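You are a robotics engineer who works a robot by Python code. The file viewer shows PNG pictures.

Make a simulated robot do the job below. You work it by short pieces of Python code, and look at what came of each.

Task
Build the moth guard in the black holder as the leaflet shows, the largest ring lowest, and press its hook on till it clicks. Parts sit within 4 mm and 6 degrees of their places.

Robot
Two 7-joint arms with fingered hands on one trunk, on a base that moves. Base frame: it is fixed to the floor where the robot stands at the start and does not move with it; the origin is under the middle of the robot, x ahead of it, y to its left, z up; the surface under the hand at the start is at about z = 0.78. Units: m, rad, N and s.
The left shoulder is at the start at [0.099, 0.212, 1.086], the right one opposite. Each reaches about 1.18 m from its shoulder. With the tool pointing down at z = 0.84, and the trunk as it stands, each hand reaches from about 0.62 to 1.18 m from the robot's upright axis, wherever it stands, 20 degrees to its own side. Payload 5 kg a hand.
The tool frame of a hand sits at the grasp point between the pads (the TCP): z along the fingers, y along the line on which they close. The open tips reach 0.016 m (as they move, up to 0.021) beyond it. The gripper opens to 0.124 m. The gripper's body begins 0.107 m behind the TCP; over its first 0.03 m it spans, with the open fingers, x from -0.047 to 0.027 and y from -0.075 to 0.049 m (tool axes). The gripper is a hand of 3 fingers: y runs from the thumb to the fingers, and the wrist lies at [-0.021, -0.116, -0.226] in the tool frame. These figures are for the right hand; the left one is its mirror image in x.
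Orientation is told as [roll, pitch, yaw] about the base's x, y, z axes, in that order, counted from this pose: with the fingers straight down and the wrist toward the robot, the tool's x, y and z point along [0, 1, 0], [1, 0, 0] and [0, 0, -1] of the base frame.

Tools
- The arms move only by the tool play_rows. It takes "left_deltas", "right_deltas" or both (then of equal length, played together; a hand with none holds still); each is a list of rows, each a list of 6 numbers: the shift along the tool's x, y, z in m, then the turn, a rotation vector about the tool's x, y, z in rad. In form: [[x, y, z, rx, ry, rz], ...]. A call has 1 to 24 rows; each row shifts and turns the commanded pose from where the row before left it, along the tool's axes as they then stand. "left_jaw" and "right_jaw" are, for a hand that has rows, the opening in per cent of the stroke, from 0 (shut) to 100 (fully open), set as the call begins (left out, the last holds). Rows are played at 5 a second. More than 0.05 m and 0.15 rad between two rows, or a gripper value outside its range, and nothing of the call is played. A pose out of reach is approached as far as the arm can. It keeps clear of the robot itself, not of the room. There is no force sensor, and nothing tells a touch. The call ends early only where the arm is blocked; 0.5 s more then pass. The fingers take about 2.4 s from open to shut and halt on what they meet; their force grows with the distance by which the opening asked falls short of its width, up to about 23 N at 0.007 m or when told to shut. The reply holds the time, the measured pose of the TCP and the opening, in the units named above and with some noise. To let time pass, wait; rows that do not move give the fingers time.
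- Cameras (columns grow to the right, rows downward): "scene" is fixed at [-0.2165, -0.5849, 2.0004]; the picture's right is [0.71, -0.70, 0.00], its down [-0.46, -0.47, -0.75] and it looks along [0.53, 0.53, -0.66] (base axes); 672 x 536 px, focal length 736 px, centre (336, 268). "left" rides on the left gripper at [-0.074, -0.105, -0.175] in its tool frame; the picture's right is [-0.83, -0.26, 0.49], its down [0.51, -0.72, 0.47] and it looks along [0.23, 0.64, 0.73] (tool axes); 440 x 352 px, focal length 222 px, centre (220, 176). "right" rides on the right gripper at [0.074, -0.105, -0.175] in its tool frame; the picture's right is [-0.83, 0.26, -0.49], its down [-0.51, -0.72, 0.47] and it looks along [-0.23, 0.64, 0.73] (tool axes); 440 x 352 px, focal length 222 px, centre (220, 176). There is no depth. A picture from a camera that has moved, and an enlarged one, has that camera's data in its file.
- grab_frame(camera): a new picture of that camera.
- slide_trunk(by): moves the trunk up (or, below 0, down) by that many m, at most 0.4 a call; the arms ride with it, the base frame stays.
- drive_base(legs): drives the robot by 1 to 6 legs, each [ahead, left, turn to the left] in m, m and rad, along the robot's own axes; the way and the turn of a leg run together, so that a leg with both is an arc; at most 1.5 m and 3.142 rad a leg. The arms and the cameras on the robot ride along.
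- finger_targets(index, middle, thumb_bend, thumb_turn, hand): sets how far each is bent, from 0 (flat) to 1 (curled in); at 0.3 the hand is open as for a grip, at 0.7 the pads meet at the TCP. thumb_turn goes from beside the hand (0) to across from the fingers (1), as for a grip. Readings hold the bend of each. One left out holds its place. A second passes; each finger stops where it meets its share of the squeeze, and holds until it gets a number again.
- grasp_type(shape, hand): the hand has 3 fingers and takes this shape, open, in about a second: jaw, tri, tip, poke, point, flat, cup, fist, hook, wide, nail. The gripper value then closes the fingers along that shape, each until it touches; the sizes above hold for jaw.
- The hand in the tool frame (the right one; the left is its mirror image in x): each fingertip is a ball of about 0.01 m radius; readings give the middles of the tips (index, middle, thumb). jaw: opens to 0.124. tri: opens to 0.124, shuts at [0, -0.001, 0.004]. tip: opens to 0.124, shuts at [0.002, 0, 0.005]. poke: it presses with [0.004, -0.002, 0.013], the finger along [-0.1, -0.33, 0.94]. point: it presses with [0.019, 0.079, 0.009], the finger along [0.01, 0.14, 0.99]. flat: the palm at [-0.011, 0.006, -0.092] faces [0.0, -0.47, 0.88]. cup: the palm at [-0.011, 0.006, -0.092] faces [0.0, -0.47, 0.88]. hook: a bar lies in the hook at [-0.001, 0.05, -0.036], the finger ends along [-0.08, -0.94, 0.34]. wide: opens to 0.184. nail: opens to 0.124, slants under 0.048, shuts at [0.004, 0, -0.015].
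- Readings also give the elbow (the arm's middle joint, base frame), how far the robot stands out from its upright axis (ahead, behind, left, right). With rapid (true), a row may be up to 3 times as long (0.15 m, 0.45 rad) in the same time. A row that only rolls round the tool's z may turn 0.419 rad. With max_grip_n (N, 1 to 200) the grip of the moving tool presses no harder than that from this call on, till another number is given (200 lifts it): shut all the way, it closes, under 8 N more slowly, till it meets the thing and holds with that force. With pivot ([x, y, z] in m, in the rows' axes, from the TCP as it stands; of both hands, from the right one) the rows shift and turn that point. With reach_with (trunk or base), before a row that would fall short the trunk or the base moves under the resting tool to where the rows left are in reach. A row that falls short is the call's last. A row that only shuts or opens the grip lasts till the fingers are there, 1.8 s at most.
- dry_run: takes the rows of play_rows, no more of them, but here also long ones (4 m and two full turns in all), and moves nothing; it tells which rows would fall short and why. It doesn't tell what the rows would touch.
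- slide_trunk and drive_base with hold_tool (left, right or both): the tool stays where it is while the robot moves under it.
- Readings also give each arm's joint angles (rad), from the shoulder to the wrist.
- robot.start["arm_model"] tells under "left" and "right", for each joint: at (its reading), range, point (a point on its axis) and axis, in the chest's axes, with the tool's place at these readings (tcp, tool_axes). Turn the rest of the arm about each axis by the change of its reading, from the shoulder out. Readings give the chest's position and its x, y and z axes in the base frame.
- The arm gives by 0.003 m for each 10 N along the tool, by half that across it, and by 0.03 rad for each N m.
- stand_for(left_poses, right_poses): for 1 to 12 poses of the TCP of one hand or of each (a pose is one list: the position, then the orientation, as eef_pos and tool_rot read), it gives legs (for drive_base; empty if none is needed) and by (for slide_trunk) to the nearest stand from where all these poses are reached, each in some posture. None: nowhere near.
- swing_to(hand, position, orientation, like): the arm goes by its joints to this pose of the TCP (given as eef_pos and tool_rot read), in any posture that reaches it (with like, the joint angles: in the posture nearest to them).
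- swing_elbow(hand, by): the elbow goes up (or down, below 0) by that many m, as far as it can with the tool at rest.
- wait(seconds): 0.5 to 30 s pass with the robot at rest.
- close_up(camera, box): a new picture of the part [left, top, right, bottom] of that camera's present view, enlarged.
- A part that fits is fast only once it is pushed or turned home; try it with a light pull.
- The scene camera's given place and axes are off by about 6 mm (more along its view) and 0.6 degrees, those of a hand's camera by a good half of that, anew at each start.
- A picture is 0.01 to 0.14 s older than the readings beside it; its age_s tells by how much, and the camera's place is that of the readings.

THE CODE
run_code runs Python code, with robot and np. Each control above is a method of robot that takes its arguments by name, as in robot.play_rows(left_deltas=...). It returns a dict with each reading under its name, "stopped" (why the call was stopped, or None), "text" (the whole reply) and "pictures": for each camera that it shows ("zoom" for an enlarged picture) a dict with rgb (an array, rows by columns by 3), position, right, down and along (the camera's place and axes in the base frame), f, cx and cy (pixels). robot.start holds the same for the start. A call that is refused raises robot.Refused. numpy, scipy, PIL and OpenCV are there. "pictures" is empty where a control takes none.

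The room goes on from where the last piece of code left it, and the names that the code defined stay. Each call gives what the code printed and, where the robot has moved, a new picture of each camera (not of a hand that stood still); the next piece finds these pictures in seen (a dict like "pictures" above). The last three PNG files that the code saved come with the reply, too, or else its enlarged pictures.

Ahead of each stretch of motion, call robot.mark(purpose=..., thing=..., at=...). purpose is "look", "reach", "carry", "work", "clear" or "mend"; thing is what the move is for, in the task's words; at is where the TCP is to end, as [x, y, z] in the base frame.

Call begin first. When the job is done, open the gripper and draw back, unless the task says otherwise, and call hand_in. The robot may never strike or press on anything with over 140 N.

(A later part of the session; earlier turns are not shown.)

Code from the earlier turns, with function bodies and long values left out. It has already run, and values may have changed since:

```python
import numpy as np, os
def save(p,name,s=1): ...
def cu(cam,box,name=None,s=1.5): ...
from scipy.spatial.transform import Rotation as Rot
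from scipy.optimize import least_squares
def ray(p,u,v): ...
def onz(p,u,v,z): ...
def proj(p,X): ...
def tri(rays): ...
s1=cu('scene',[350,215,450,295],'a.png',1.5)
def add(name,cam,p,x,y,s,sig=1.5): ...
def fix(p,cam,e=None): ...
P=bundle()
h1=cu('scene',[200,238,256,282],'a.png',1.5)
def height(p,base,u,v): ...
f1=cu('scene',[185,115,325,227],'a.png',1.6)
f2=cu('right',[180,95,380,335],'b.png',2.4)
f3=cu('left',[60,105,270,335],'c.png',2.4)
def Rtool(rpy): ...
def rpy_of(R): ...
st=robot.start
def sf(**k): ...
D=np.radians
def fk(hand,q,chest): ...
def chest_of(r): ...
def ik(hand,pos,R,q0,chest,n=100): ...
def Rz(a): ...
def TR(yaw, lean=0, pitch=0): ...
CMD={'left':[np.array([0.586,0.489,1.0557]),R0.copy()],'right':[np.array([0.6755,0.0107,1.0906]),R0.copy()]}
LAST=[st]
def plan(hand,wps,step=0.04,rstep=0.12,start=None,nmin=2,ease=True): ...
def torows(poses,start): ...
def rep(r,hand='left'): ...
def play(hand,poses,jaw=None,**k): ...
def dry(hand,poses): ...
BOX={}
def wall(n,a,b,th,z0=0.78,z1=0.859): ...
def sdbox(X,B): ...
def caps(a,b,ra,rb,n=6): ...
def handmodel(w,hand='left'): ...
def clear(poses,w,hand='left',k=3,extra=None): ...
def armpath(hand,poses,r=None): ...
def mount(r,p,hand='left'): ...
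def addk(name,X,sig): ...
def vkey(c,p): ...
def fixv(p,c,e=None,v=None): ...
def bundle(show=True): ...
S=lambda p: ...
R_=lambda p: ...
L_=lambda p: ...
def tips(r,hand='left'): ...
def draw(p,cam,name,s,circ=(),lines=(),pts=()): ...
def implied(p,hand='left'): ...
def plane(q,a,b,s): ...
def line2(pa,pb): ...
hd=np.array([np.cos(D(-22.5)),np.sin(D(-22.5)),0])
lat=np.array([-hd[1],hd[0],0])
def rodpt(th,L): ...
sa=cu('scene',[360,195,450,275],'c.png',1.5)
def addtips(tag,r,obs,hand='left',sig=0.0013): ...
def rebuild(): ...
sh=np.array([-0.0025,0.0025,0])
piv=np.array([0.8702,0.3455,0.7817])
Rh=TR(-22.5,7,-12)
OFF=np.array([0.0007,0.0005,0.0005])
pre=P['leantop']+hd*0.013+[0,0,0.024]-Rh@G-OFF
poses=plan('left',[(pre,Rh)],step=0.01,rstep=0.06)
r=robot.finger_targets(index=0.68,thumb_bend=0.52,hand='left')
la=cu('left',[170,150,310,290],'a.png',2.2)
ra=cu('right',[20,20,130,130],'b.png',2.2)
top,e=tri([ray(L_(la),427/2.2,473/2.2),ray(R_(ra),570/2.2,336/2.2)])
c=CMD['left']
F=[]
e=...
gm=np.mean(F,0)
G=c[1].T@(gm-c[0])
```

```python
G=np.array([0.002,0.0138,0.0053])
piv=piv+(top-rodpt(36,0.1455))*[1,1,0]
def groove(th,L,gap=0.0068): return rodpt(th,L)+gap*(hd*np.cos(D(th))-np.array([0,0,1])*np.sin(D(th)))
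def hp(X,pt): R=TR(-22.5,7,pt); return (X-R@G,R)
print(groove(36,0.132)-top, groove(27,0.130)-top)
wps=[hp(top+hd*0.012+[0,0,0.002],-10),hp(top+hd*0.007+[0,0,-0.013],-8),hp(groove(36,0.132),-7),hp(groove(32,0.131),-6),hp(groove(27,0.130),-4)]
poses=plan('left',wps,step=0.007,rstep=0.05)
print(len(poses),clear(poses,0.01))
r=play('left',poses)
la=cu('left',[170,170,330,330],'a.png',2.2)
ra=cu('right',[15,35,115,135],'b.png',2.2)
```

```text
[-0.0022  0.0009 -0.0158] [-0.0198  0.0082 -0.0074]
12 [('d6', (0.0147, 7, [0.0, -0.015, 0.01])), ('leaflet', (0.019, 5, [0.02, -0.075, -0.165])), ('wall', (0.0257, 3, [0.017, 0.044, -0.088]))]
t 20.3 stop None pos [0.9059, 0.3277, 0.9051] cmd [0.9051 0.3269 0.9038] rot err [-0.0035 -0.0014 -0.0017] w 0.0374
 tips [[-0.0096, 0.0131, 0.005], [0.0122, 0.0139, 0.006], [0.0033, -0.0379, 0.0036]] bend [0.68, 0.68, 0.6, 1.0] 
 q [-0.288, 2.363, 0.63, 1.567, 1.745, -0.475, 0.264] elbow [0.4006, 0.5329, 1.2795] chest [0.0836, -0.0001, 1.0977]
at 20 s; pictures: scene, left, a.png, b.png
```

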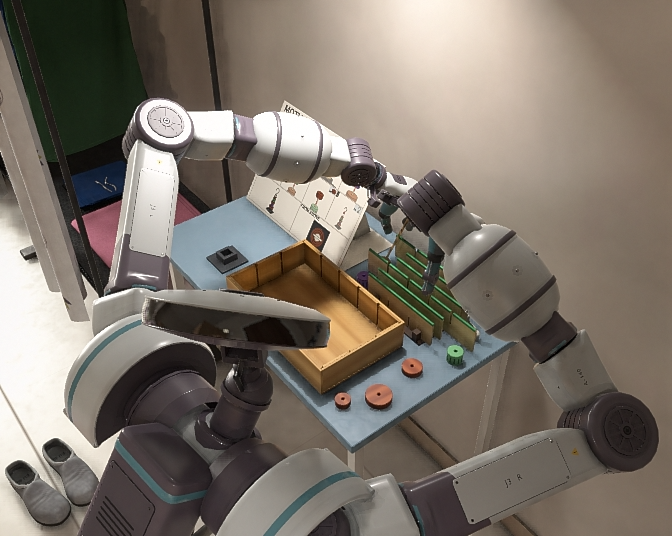

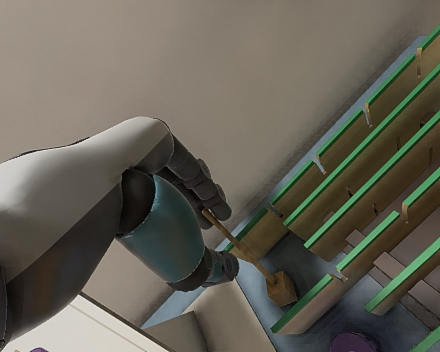

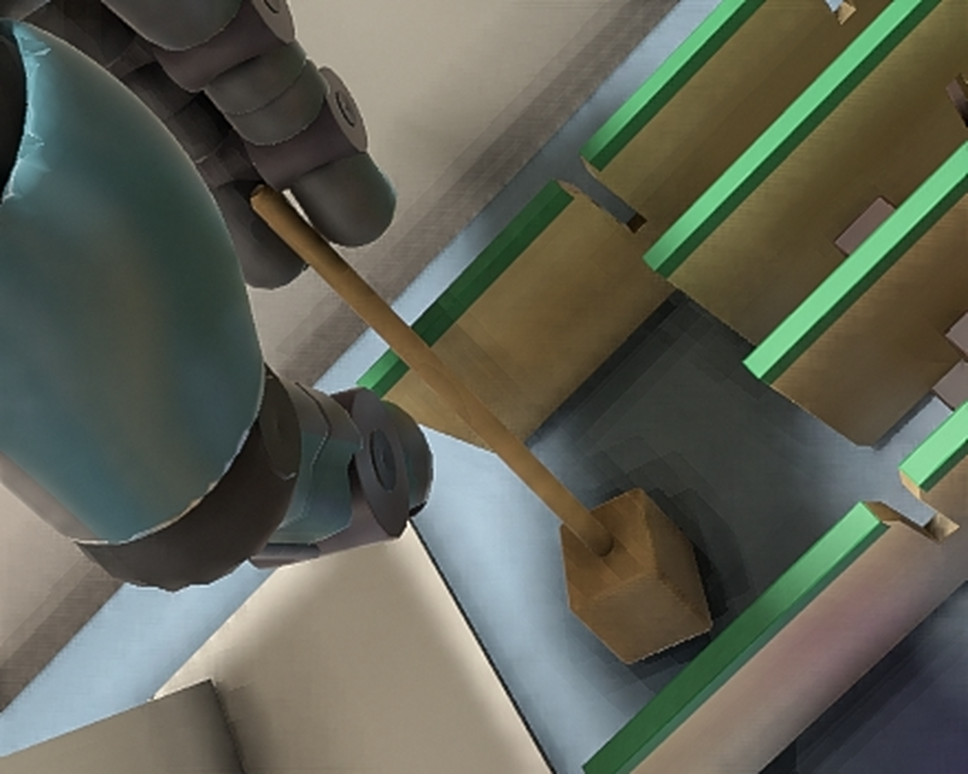

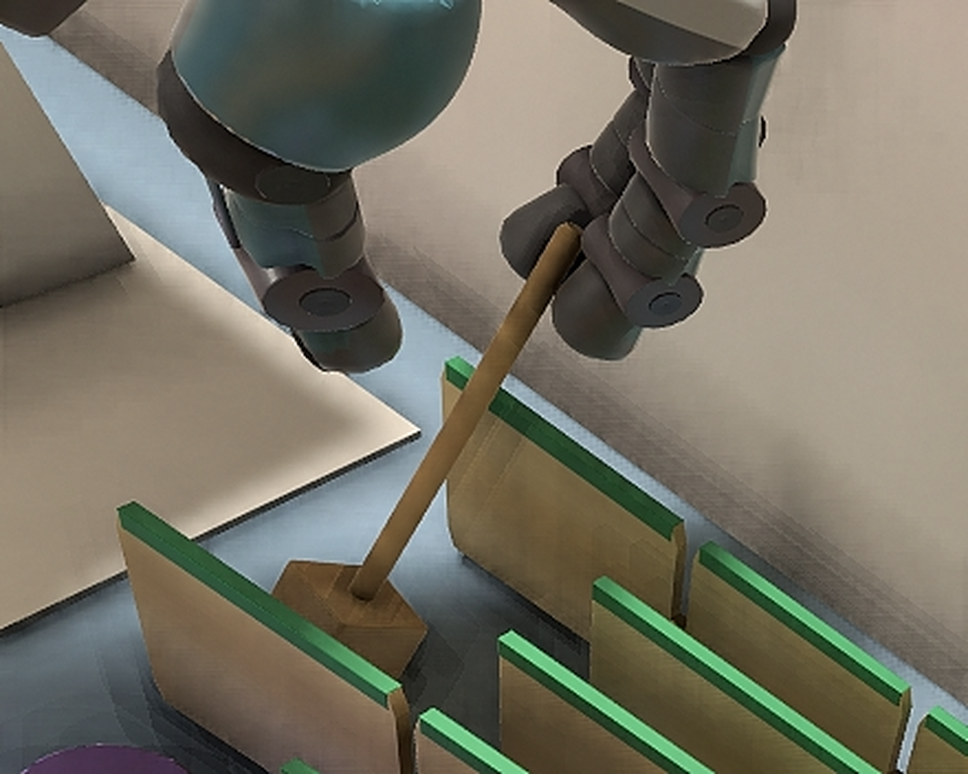

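```python
top,e=tri([ray(L_(la),260/2.2,194/2.2),ray(R_(ra),570/2.2,229/2.2)]);ft,e2=tri([ray(L_(la),603/2.2,546/2.2),ray(R_(ra),363/2.2,590/2.2)])
ax=(top-ft)/np.linalg.norm(top-ft);print(top,e,ft,e2,np.degrees(np.arccos(ax[2])),np.degrees(np.arctan2(ax[1],ax[0])),rodpt(27,0.0235),rodpt(27,0.1455))
r=robot.finger_targets(thumb_bend=0.655,hand='left');LAST.append(r);rep(r)
wps=[hp(groove(th,L,g),pt) for th,L,g,pt in [(20,0.129,0.0068,-3),(13,0.127,0.007,-2),(6,0.125,0.007,-1),(0,0.123,0.009,0)]]
poses=plan('left',wps,step=0.006,rstep=0.05)
print(len(poses),clear(poses,0.01))
r=play('left',poses)
la=cu('left',[170,170,330,330],'a.png',2.2)
ra=cu('right',[0,35,110,135],'b.png',2.2)
sa=cu('scene',[345,203,435,275],'c.png',1.5)
```

```text
[0.9205 0.3253 0.9169] [0.0002, 0.0002] [0.8713 0.3468 0.8066] [0.0005, 0.0005] 25.968595158340896 -23.657369958549413 [0.8689 0.3446 0.808 ] [0.92   0.3234 0.9167]
t 21.3 stop None pos [0.906, 0.3277, 0.905] cmd [0.9051 0.3269 0.9038] rot err [-0.0015 -0.0004 -0.0014] w 0.0176
 tips [[-0.0096, 0.0131, 0.005], [0.0122, 0.0139, 0.006], [-0.0002, -0.0191, 0.0038]] bend [0.68, 0.68, 0.65, 1.0] 
 q [-0.288, 2.363, 0.632, 1.567, 1.745, -0.475, 0.264] elbow [0.4006, 0.5329, 1.2795] chest [0.0836, -0.0001, 1.0977]
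12 [('leaflet', (0.0257, 11, [0.022, 0.017, -0.107])), ('d6', (0.0303, 0, [0.0, -0.015, 0.01])), ('d3', (0.0329, 11, [0.0, -0.015, 0.01]))]
t 24.1 stop None pos [0.8529, 0.3493, 0.9103] cmd [0.8524 0.3486 0.9097] rot err [0.0018 0.0058 0.0015] w 0.0174
 tips [[-0.0096, 0.0131, 0.005], [0.0122, 0.0139, 0.006], [0.0001, -0.018, 0.0037]] bend [0.68, 0.68, 0.66, 1.0] 
 q [-0.192, 2.299, 0.581, 1.676, 1.726, -0.564, 0.272] elbow [0.3633, 0.5552, 1.2886] chest [0.0837, -0.0003, 1.0977]
at 24 s; pictures: scene, left, a.png, b.png, c.png
```

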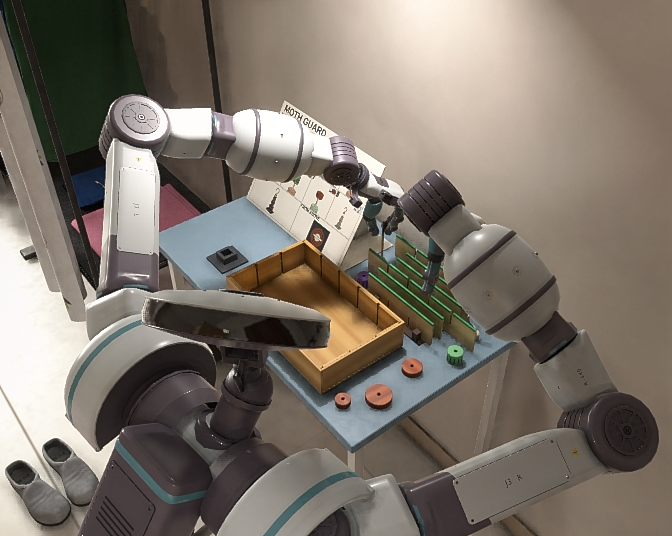

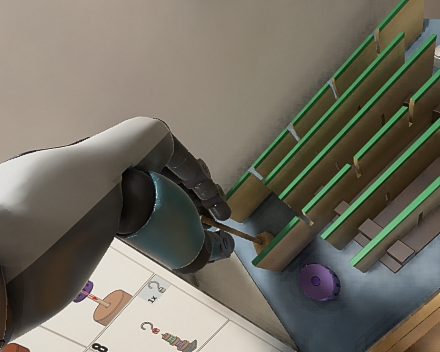

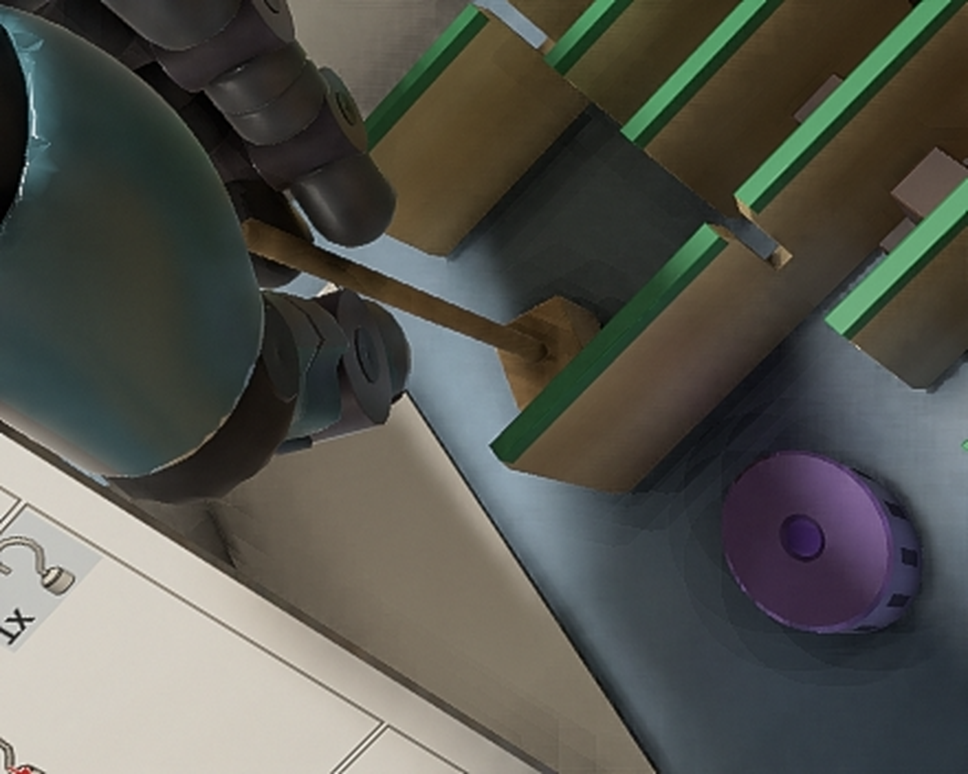

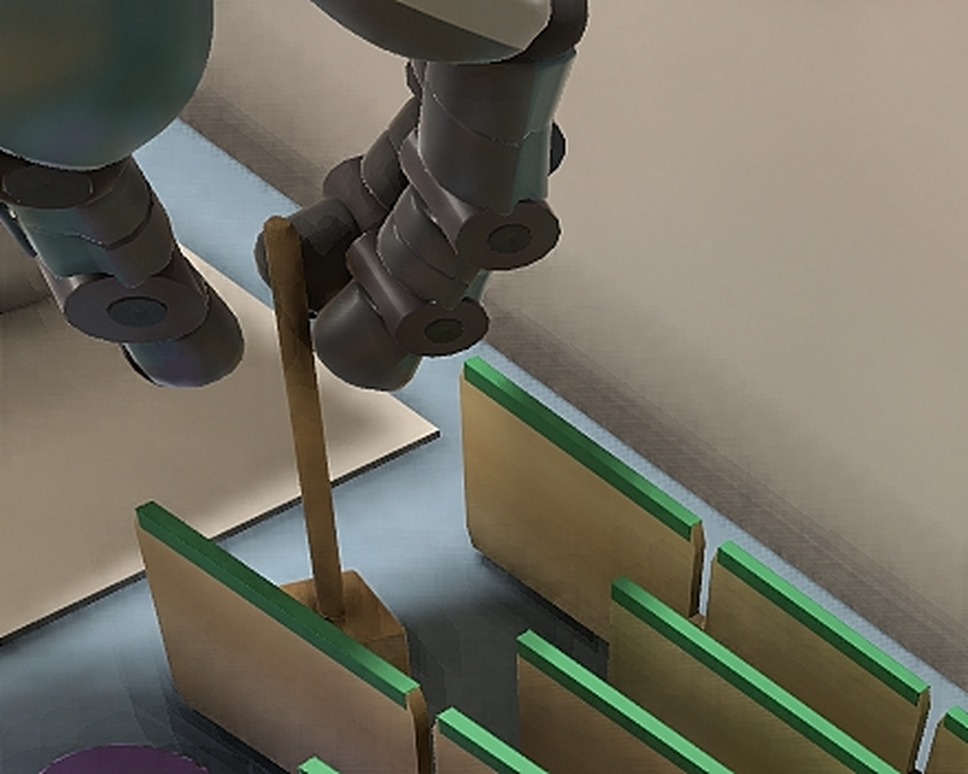

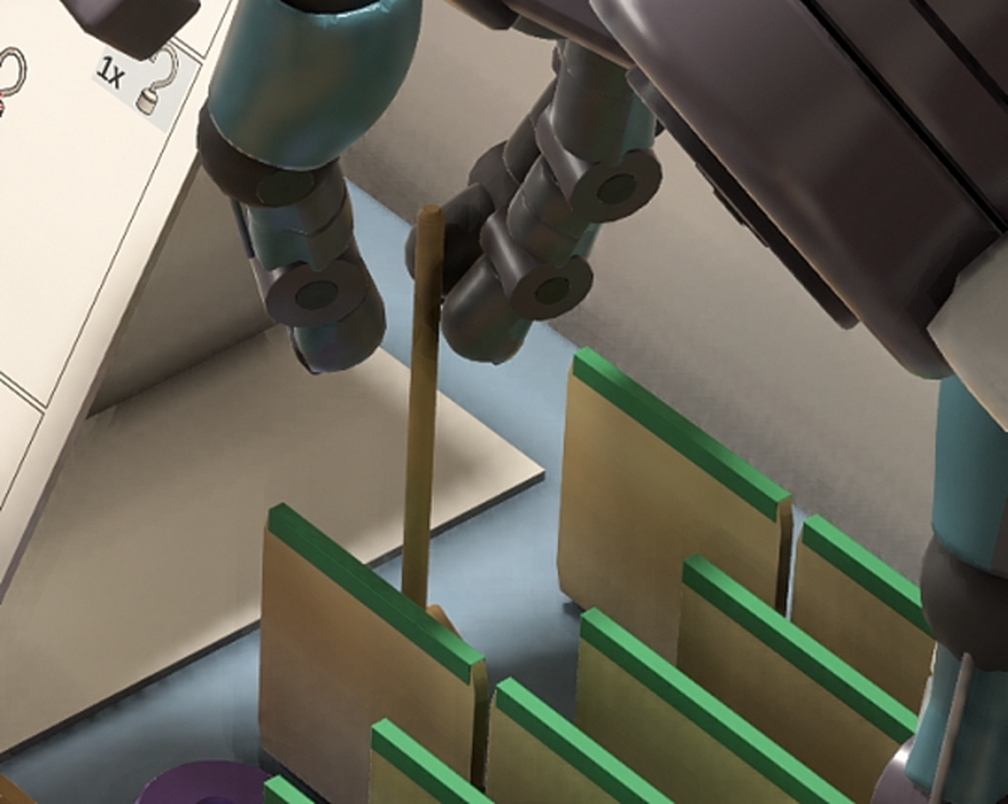

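```python
top,e=tri([ray(L_(la),247/2.2,233/2.2),ray(R_(ra),278/2.2,221/2.2),ray(S(sa),430/1.5,210/1.5)]);ft,e2=tri([ray(L_(la),537/2.2,350/2.2),ray(R_(ra),331/2.2,610/2.2)])
ax=(top-ft)/np.linalg.norm(top-ft);print(top,e,ft,e2,np.degrees(np.arccos(ax[2])),np.degrees(np.arctan2(ax[1],ax[0])))
c=CMD['left'];F=[]
for n,a,b,s_ in [('index',(352,202),(362,345),(483,322))]:
    X,e=tri([ray(L_(la),a[0]/2.2,a[1]/2.2),ray(R_(ra),b[0]/2.2,b[1]/2.2),ray(S(sa),s_[0]/1.5,s_[1]/1.5)]);print(n,X,e,c[1].T@(X-c[0]))
gz=(c[0]+c[1]@G)[2]; Xr=ft+ax*(gz-ft[2])/ax[2]; print('rod in tool',c[1].T@(Xr-c[0]))
q=R_(ra);cs=np.array([onz(q,x/2.2,y/2.2,0.805) for x,y in [(276,586),(353,570),(404,628)]]);d=np.diff(cs,axis=0);print(np.degrees(np.arctan2(d[:,1],d[:,0])))
for lean in (7,3,0):
    R=TR(-22.5,lean); print(lean,clear([(Xr-R@[0.002,0.0055,0.0053],R)],0.005))
```

```text
[0.8617 0.3535 0.9243] [0.0011, 0.0007, 0.0004] [0.8608 0.3525 0.8016] [0.0005, 0.0005] 0.6690322940107818 46.67472729877357
index [0.8644 0.3391 0.9002] [0.0006, 0.0004, 0.0003] [-0.0053  0.0147  0.0089]
rod in tool [0.0073 0.0066 0.0059]
[ -24.62   -111.9514]
7 [('leaflet', (0.0205, 0, [0.022, 0.017, -0.107])), ('d3', (0.0348, 0, [0.0, -0.012, 0.01])), ('d6', (0.0546, 0, [0.016, 0.012, 0.005]))]
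3 [('leaflet', (0.0127, 0, [0.022, 0.017, -0.107])), ('d3', (0.0348, 0, [0.0, -0.012, 0.01])), ('d6', (0.0539, 0, [0.016, 0.012, 0.005]))]
0 [('leaflet', (0.0068, 0, [0.022, 0.017, -0.107])), ('d3', (0.0349, 0, [0.0, -0.012, 0.01])), ('d6', (0.0533, 0, [0.016, 0.012, 0.005]))]
at 24 s; pictures: none, as the robot has not moved
```

```python
R=TR(-22.5,4); X=c[0]+c[1]@(G+[0.0015,-0.0005,0.003])
r=play('left',plan('left',[(X-R@G,R)],step=0.005,rstep=0.03),max_grip_n=6)
r=robot.finger_targets(thumb_bend=0.77,hand='left');LAST.append(r);rep(r)
la=cu('left',[185,185,295,273],'a.png',2.2)
ra=cu('right',[0,45,100,125],'b.png',2.2)
sa=cu('scene',[345,203,435,275],'c.png',1.5)
```

```text
t 25.0 stop None pos [0.8522, 0.3511, 0.9073] cmd [0.8528 0.3507 0.9071] rot err [-0.0009  0.0052 -0.0008] w 0.0174
 tips [[-0.0096, 0.0131, 0.005], [0.0122, 0.0139, 0.006], [0.0001, -0.018, 0.0037]] bend [0.68, 0.68, 0.66, 1.0] 
 q [-0.22, 2.271, 0.616, 1.651, 1.801, -0.576, 0.202] elbow [0.3625, 0.5657, 1.277] chest [0.0837, -0.0001, 1.0976]
t 25.9 stop None pos [0.8522, 0.351, 0.9074] cmd [0.8528 0.3507 0.9071] rot err [-0.0009  0.0052 -0.0008] w 0.004
 tips [[-0.0096, 0.0131, 0.005], [0.0122, 0.0139, 0.006], [-0.0025, -0.0028, 0.0004]] bend [0.67, 0.67, 0.74, 1.0] 
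 q [-0.22, 2.271, 0.616, 1.651, 1.801, -0.576, 0.202] elbow [0.3625, 0.5657, 1.277] chest [0.0836, -0.0001, 1.0977]
at 26 s; pictures: scene, left, a.png, b.png, c.png
```

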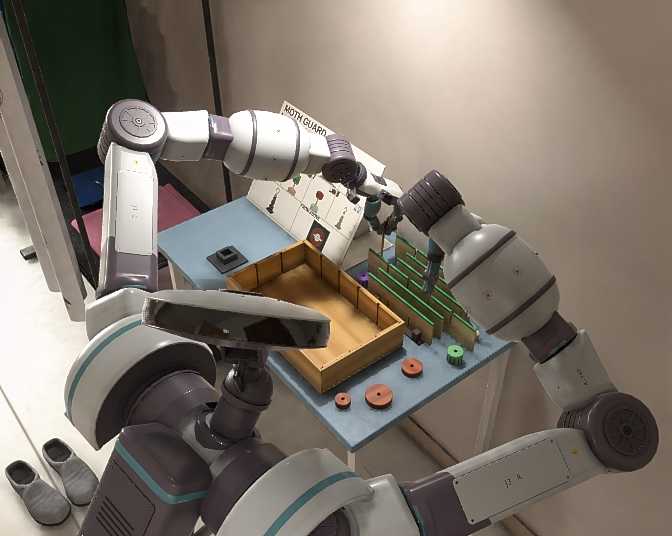

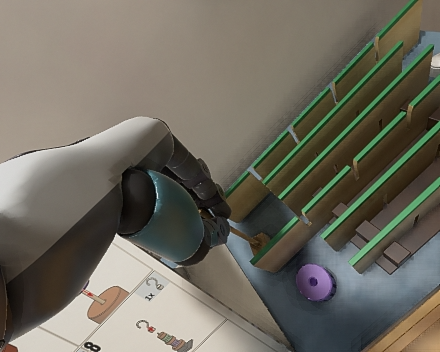

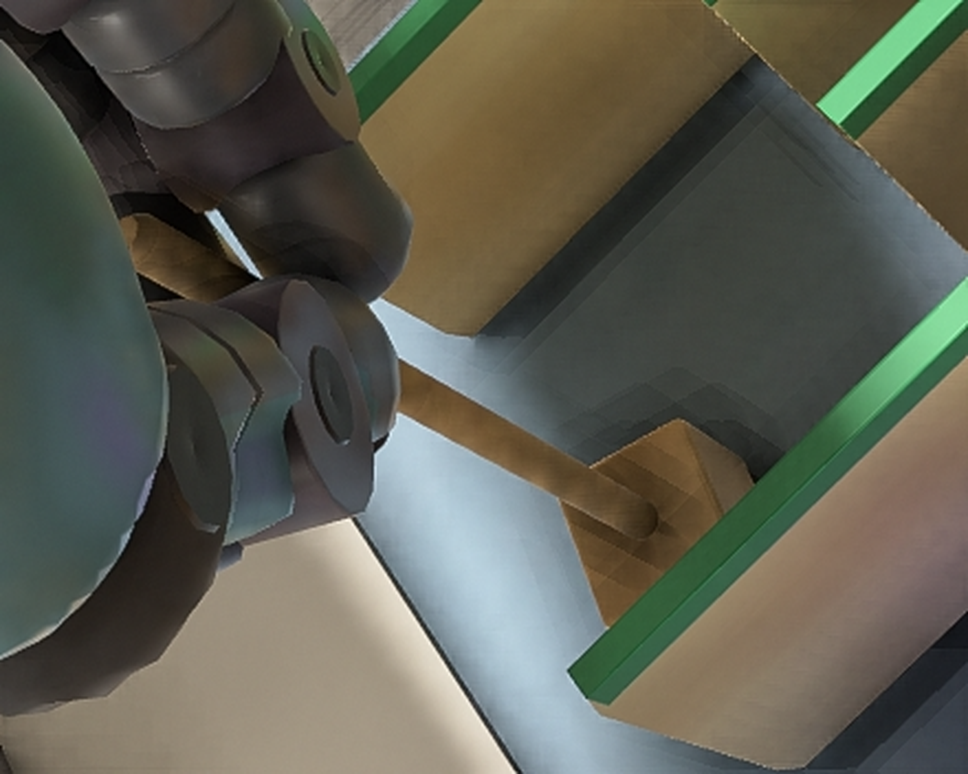

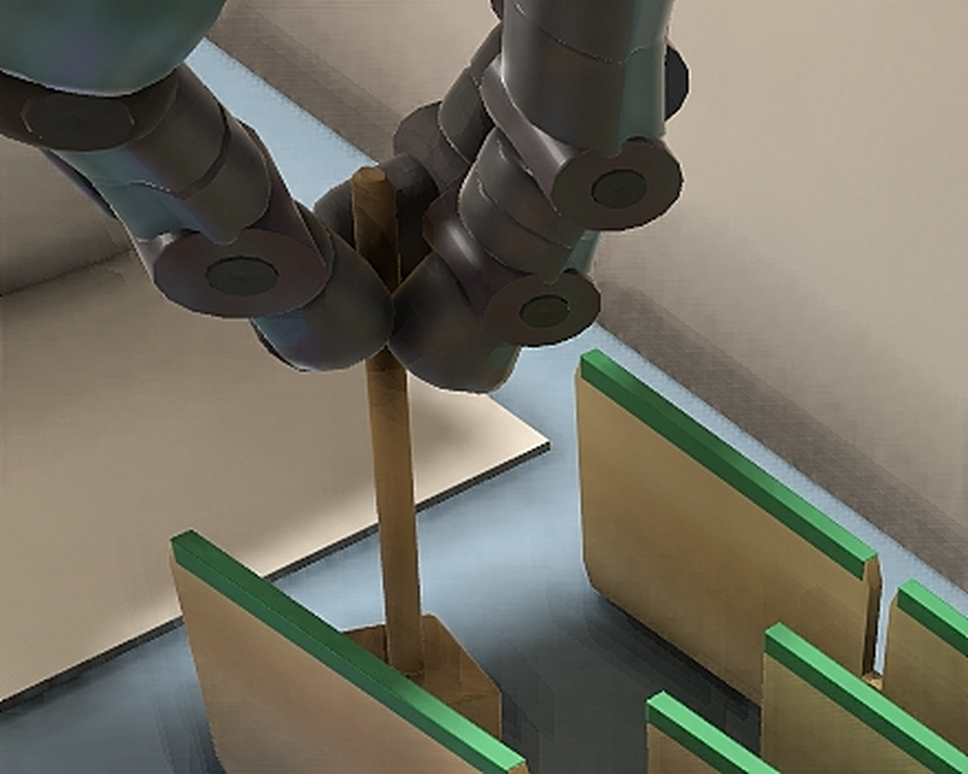

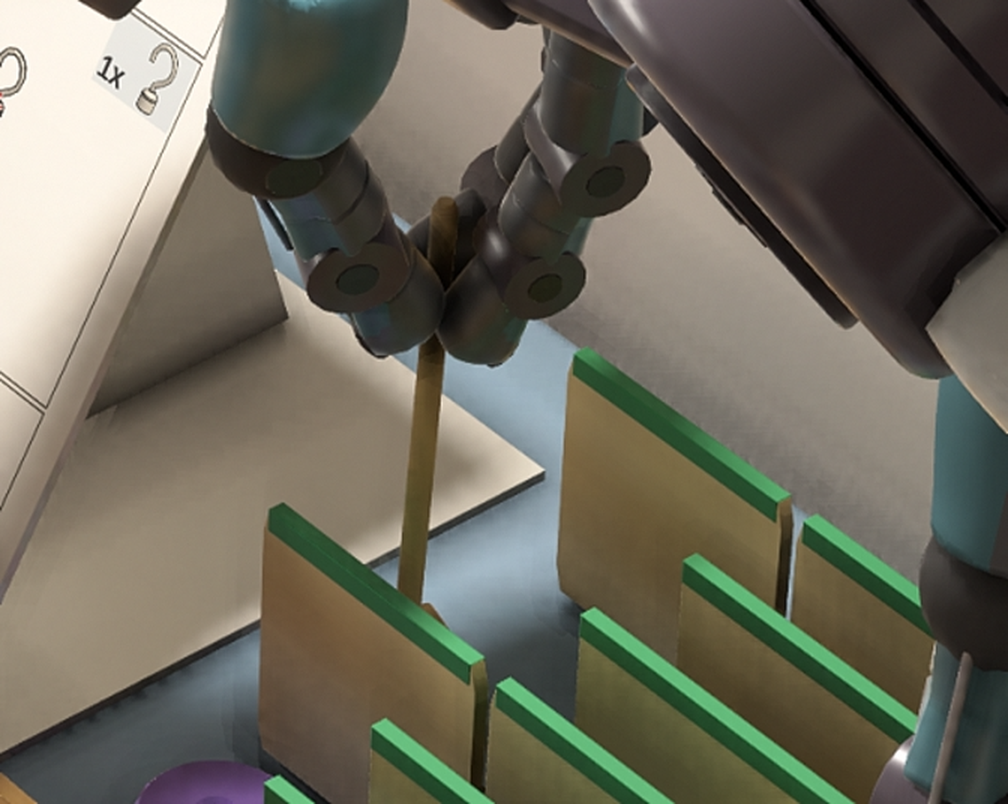

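```python
robot.mark(purpose='carry',thing='rod with the square foot',at=[0.60,0.65,0.915])
ra0,la0=ra,la
c=CMD['left']
r=play('left',plan('left',[(c[0]+[0,-0.002,0.014],c[1])],step=0.005))
la=cu('left',[185,185,295,273],'a.png',2.2)
ra=cu('right',[0,45,100,125],'b.png',2.2)
sa=cu('scene',[345,203,435,275],'c.png',1.5)
```

```text
t 27.2 stop None pos [0.8538, 0.349, 0.9196] cmd [0.8528 0.3487 0.9211] rot err [-0.0009  0.0052 -0.0008] w 0.0022
 tips [[-0.0076, 0.0121, 0.005], [0.0129, 0.0138, 0.0055], [-0.0022, -0.0018, -0.001]] bend [0.68, 0.67, 0.74, 1.0] 
 q [-0.206, 2.271, 0.625, 1.649, 1.815, -0.597, 0.194] elbow [0.3587, 0.566, 1.2818] chest [0.0836, -0.0001, 1.0977]
at 27 s; pictures: scene, left, a.png, b.png, c.png
```

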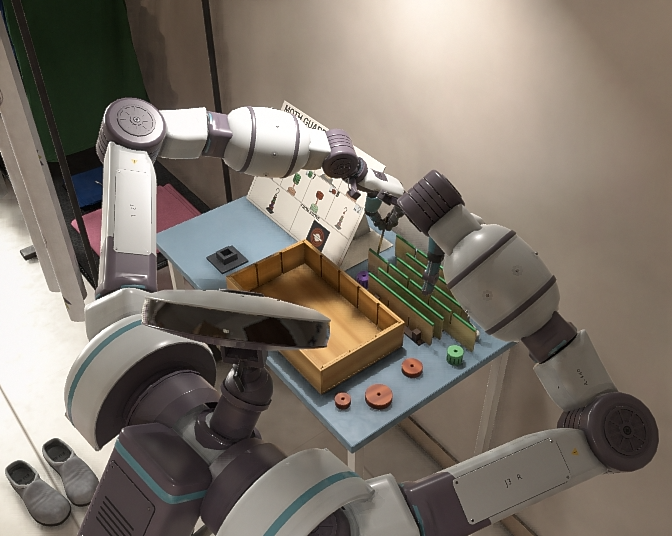

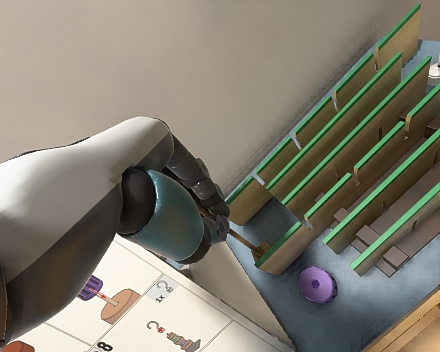

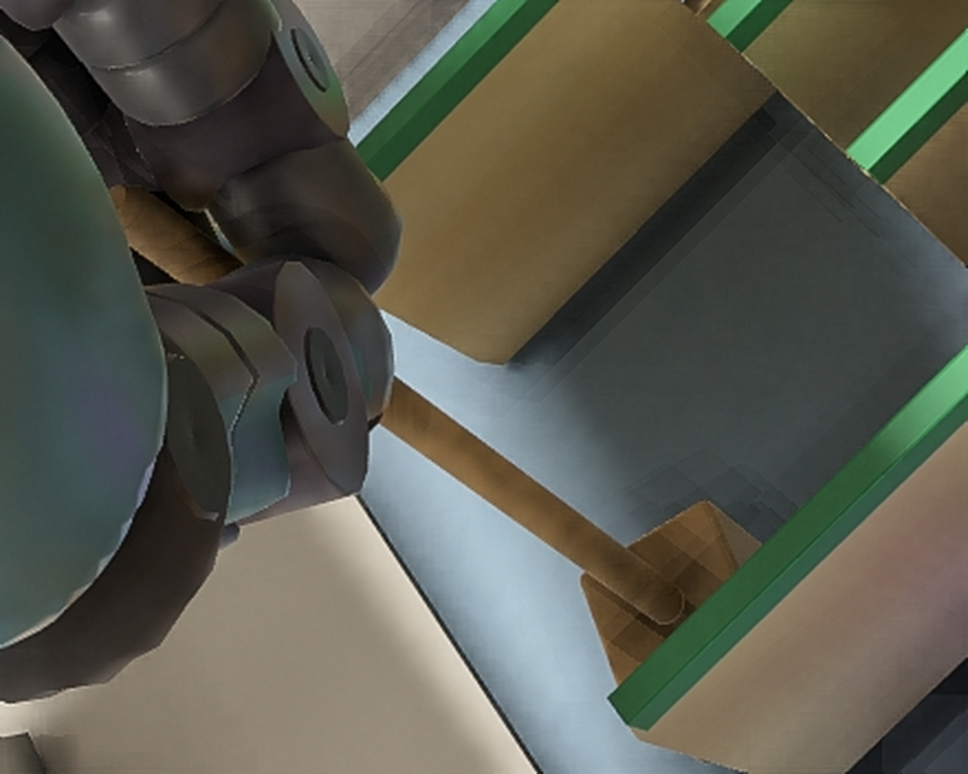

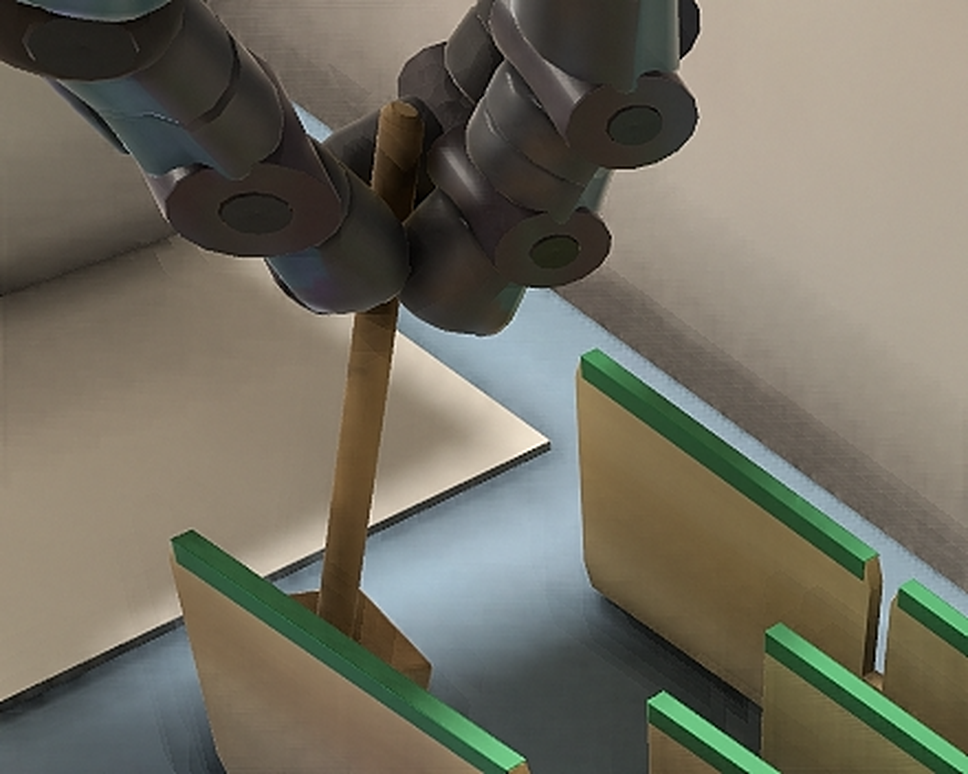

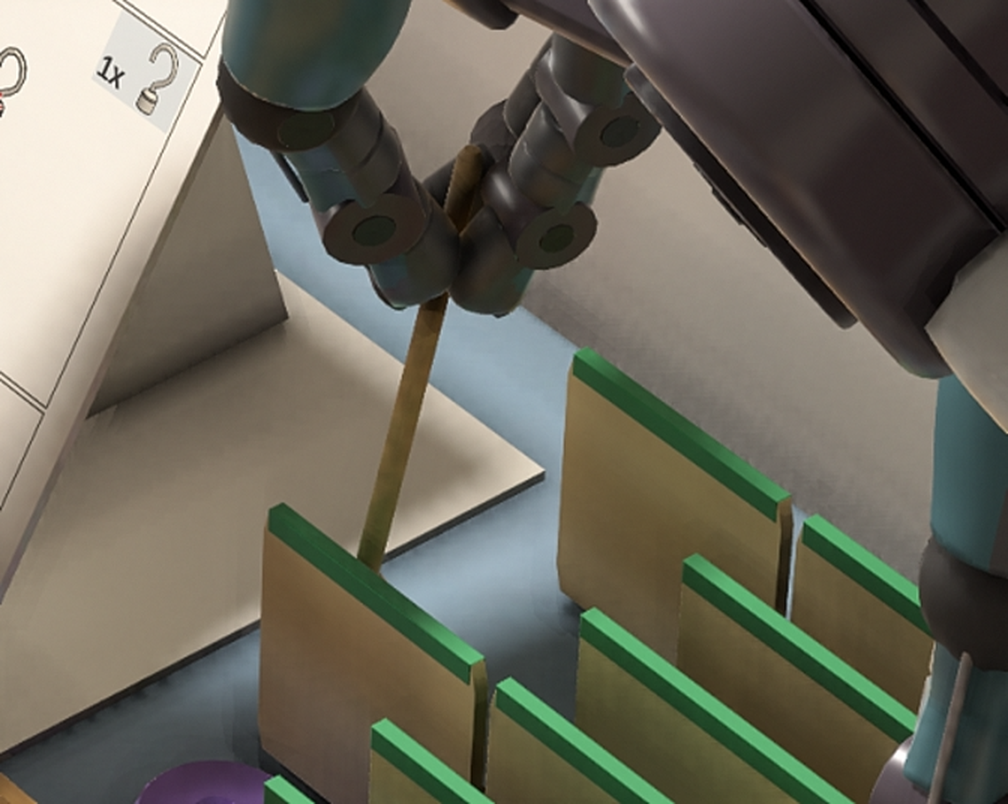

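```python
def axis_from(pls):
    N=np.array([n for o,n in pls]);u_,sv,vt=np.linalg.svd(N);ax=vt[2]*np.sign(vt[2][2])
    return ax,sv
pls=[plane(R_(ra),(340,615),(399,125),2.2),plane(L_(la),(665,605),(400,407),2.2),plane(S(sa),(372,555),(467,165),1.5)]
ax,sv=axis_from(pls);c=CMD['left']
print(ax,sv,'tilt',np.degrees(np.arccos(ax[2])),'heading',np.degrees(np.arctan2(ax[1],ax[0])),'tool',c[1].T@ax)
top,e=tri([ray(L_(la),115/2.2,202/2.2),ray(R_(ra),403/2.2,110/2.2),ray(S(sa),472/1.5,152/1.5)]);print(top,e,c[1].T@(top-c[0]))
ft,e=tri([ray(L_(la),665/2.2,605/2.2),(top,ax)]);print(ft,e,np.linalg.norm(top-ft), sdbox(ft-ax*0.023,BOX['d3']))
T=np.array(LAST[-1]['left_fingertips']);n=np.cross(T[1]-T[0],T[2]-T[0]);print(n/np.linalg.norm(n))
```

```text
[ 0.1402 -0.0854  0.9864] [1.6959 0.3518 0.0006] tilt 9.450440998543888 heading -31.332637566149096 tool [ 0.0437  0.1622 -0.9858]
[0.8696 0.3488 0.9391] [0.0002, 0.0001, 0.0003] [ 0.0078  0.0155 -0.0176]
[0.8514 0.3596 0.8105] [0.0004, 0.0004] 0.1303291824221287 0.020013560199993532
[-0.0102  0.393  -0.9195]
at 27 s; pictures: none, as the robot has not moved
```

```python
GR=np.array([0.002,0.009,0.003])
def gp(X,R): return (np.array(X)-R@GR,R)
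g0=c[0]+c[1]@GR; print(g0)
def rodextra(a): # a: up axis in tool
    a=np.array(a)/np.linalg.norm(a); return np.array(caps(GR-a*0.10,GR-a*0.115,0.0165,0.0165,2)+caps(GR,GR-a*0.1,0.003,0.003))
wps=[gp(g0+[0.002,-0.005,0.015],TR(-22.5,4,-7)),gp(g0+[0.002,-0.01,0.045],TR(-22.5,4,-12)),gp(g0+[-0.002,-0.012,0.088],TR(-22.5,3,-13))]
poses=plan('left',wps,step=0.018,rstep=0.09)
print(len(poses),clear(poses,0.005,extra=rodextra([0.044,0.16,-0.98])),clear(poses,0.005,extra=rodextra([0.03,0.3,-0.95])))
r=play('left',poses)
la=cu('left',[185,190,305,286],'a.png',2.2)
ra=cu('right',[0,0,125,110],'b.png',2.2)
sa=cu('scene',[340,175,440,255],'c.png',1.5)
```

```text
[0.8619 0.3473 0.9182]
8 [('d3', (0.0055, 0, [-0.003, -0.01, 0.116])), ('leaflet', (0.0227, 0, [0.022, 0.017, -0.107])), ('d6', (0.0245, 4, [-0.003, -0.01, 0.116]))] [('d3', (-0.0097, 0, [-0.001, -0.026, 0.113])), ('leaflet', (0.0227, 0, [0.022, 0.017, -0.107])), ('d4', (0.0382, 4, [-0.001, -0.026, 0.113]))]
t 29.3 stop None pos [0.8526, 0.3366, 1.006] cmd [0.8504 0.337  1.007 ] rot err [ 0.0046 -0.0016 -0.0005] w 0.0019
 tips [[-0.0076, 0.0121, 0.005], [0.0129, 0.0138, 0.0055], [-0.0022, -0.0018, -0.001]] bend [0.68, 0.67, 0.74, 1.0] 
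 q [-0.079, 2.178, 0.637, 1.744, 1.731, -0.492, 0.271] elbow [0.3102, 0.592, 1.287] chest [0.0838, -0.0001, 1.0976]
at 29 s; pictures: scene, left, a.png, b.png, c.png
```

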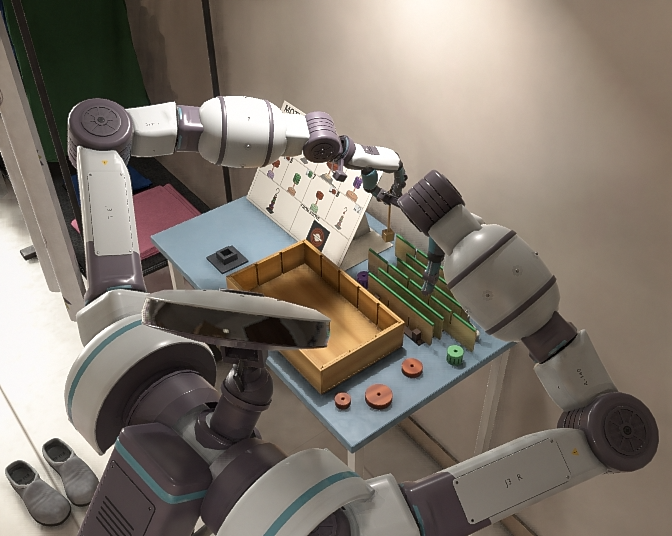

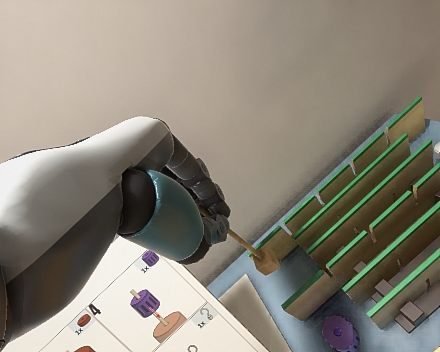

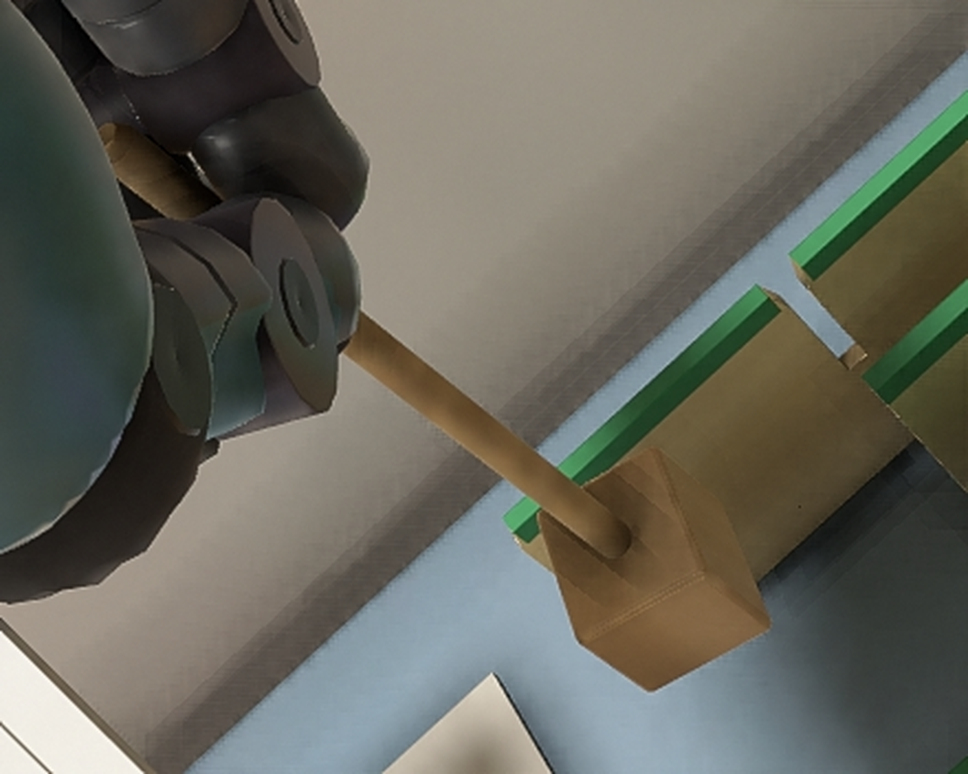

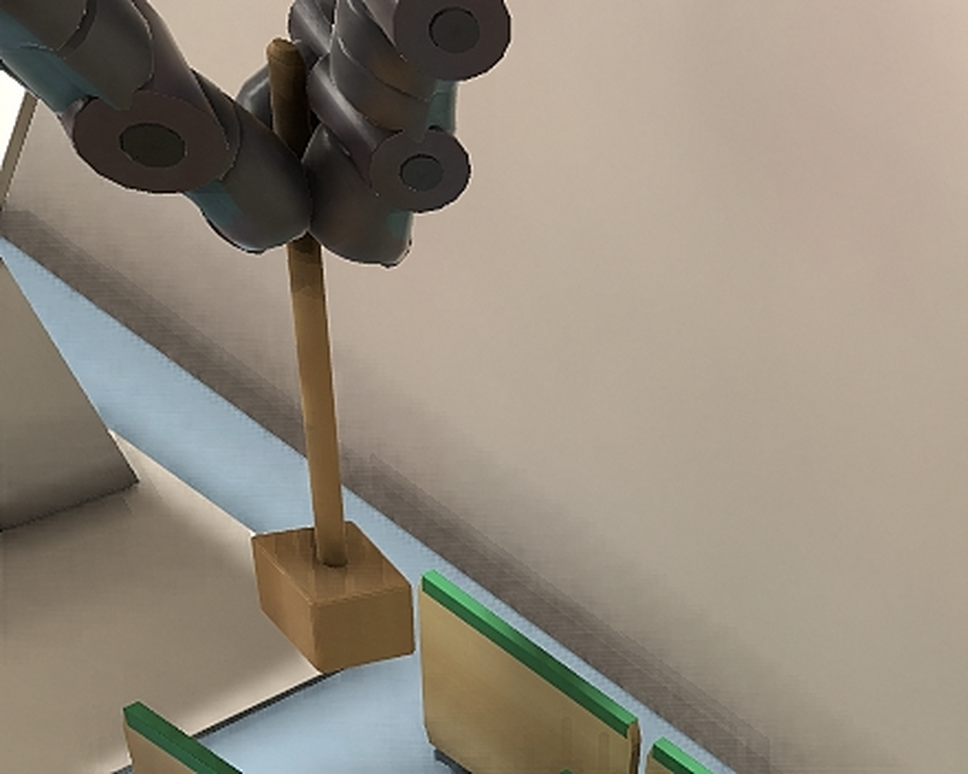

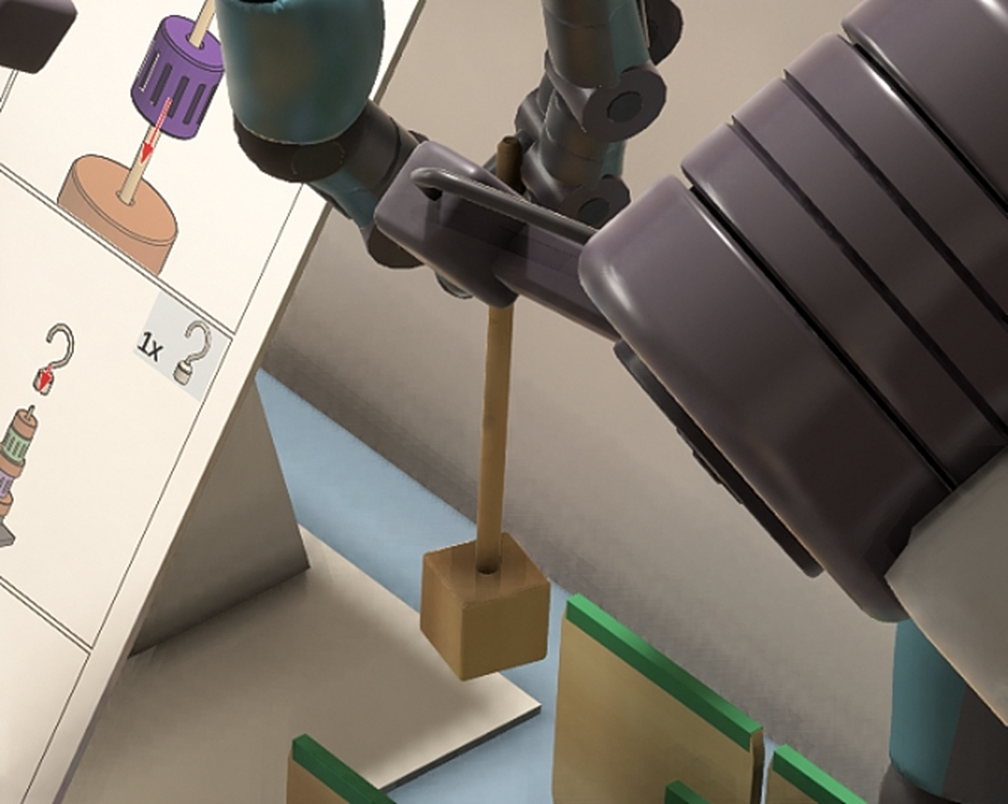

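```python
def rodpts(a=0.0236,h=0.0240,L=0.1468):
    d={}
    for n,(sx,sy) in dict(FL=(1,1),FR=(1,-1),NR=(-1,-1),NL=(-1,1)).items():
        d['t'+n]=np.array([sx*a/2,sy*a/2,h]);d['b'+n]=np.array([sx*a/2,sy*a/2,0])
    d['top']=np.array([0,0,L]);d['root']=np.array([0,0,h]);return d
def fitrod(obs,x0,free=True,dims=(0.0236,0.024,0.1468)):
    def res(x):
        M=rodpts(*(x[6:9] if free else dims));R=Rot.from_rotvec(x[3:6]).as_matrix();r=[]
        for i,(q,s,d) in enumerate(obs):
            sft=x[9+2*i:11+2*i]
            for n,uv in d.items(): r.append(proj(q,x[:3]+R@M[n])*s+sft-uv)
            r.append(sft/4)
        r.append((x[6:9]-dims)/0.002)
        return np.concatenate(r)
    s=least_squares(res,np.r_[x0,dims,np.zeros(2*len(obs))],x_scale=np.r_[[.001]*3,[.01]*3,[.001]*3,[1]*(2*len(obs))])
    R=Rot.from_rotvec(s.x[3:6]).as_matrix()
    print('rms',np.sqrt(np.mean(s.fun**2)),'pos',s.x[:3],'dims',s.x[6:9],'shift',s.x[9:],'ypr',Rot.from_matrix(R).as_euler('ZYX',degrees=True))
    return s.x[:3],R
obs=[(R_(ra),2.2,dict(tNL=(251,536),tFL=(351,520),tFR=(412,587),tNR=(313,604),bNL=(261,607),bNR=(323,675),bFR=(414,651),top=(282,46))),
(S(sa),1.5,dict(tNL=(423,555),tFL=(508,532),tFR=(550,580),tNR=(463,604),bNL=(419,627),bNR=(463,681),bFR=(546,656),top=(509,142))),
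(L_(la),2.2,dict(tFL=(537,513),tFR=(654,447),tNR=(705,573),tNL=(579,643),bNR=(772,628),bNL=(652,692),top=(108,136)))]
rp,rR=fitrod(obs,[0.86,0.335,0.88,0,0,-0.4])
c=CMD['left']; inp=c[1].T@(rp-c[0]); inR=c[1].T@rR; print(inp,inR)
def holder():
    p=S(h1);zb=0.7875
    zs=[height(p,onz(p,b[0]/1.5,b[1]/1.5,zb),t[0]/1.5,t[1]/1.5)[0] for b,t in [((445,497),(430,393)),((682,384),(668,281)),((295,353),(283,254))]]
    zt=np.mean(zs); out=np.array([onz(p,x/1.5,y/1.5,zt) for x,y in [(283,254),(522,144),(668,281),(430,393)]]);d=out-np.roll(out,1,0)
    print(out.mean(0),np.degrees(np.arctan2(d[:,1],d[:,0]))%90-90);return out.mean(0)
H=holder()
```

```text
rms 1.0384297975676828 pos [0.8596 0.3356 0.8825] dims [0.0228 0.0228 0.1466] shift [ 6.0834 -0.9691  4.0882 -1.6238  2.1416  5.9312] ypr [-20.8024   0.3036  -0.5611]
[-0.0043 -0.0192  0.1233] [[ 0.0293  0.9976  0.0623]
 [ 0.9724 -0.0429  0.2294]
 [ 0.2315  0.0538 -0.9713]]
[0.5984 0.6516 0.8064] [-6.0618 -6.1247 -6.6028 -6.0073]
at 29 s; pictures: none, as the robot has not moved
```

```python
def objpose(X,Ro): Rt=Ro@inR.T; return (np.array(X)-Rt@inp,Rt)
wps=[objpose([0.775,0.365,0.895],Rz(-18)),objpose([0.66,0.52,0.895],Rz(-11)),objpose([0.605,0.635,0.862],Rz(-7)),objpose([H[0],H[1],0.828],Rz(-6.2))]
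poses=plan('left',wps,step=0.035)
print(len(poses),clear(poses,0.005,extra=rodextra(inR[:,2])),armpath('left',poses));dry('left',poses)
r=play('left',poses)
la=cu('left',[235,225,315,305],'a.png',2.2)
sa=cu('scene',[195,222,265,278],'b.png',1.5)
sb=cu('scene',[170,170,300,280],'c.png',1.5)
```

```text
15 [('d3', (0.0247, 1, [-0.005, -0.017, 0.115])), ('dr1', (0.0282, 5, [-0.005, -0.017, 0.115])), ('dr0', (0.0283, 8, [-0.005, -0.017, 0.115]))] (array([ 0.45,  1.05,  0.83,  1.95,  1.29, -1.41, -0.17]), np.float64(0.0), array([0.0847, 0.6387, 0.8678]))
every row is in reach
left fingertips at the last pose, as now bent (base frame): [[0.601, 0.64, 0.95], [0.605, 0.66, 0.951], [0.586, 0.648, 0.953]]
t 32.7 stop None pos [0.5878, 0.6495, 0.9515] cmd [0.5884 0.6495 0.9524] rot err [0.0004 0.0018 0.0007] w 0.0012
 tips [[-0.0076, 0.0121, 0.005], [0.0129, 0.0138, 0.0055], [-0.0021, -0.001, -0.0008]] bend [0.68, 0.67, 0.74, 1.0] 
 q [0.428, 1.052, 0.833, 1.955, 1.3, -1.389, -0.164] elbow [0.078, 0.6415, 0.8726] chest [0.0834, 0.0003, 1.0992]
at 33 s; pictures: scene, left, a.png, b.png, c.png
```

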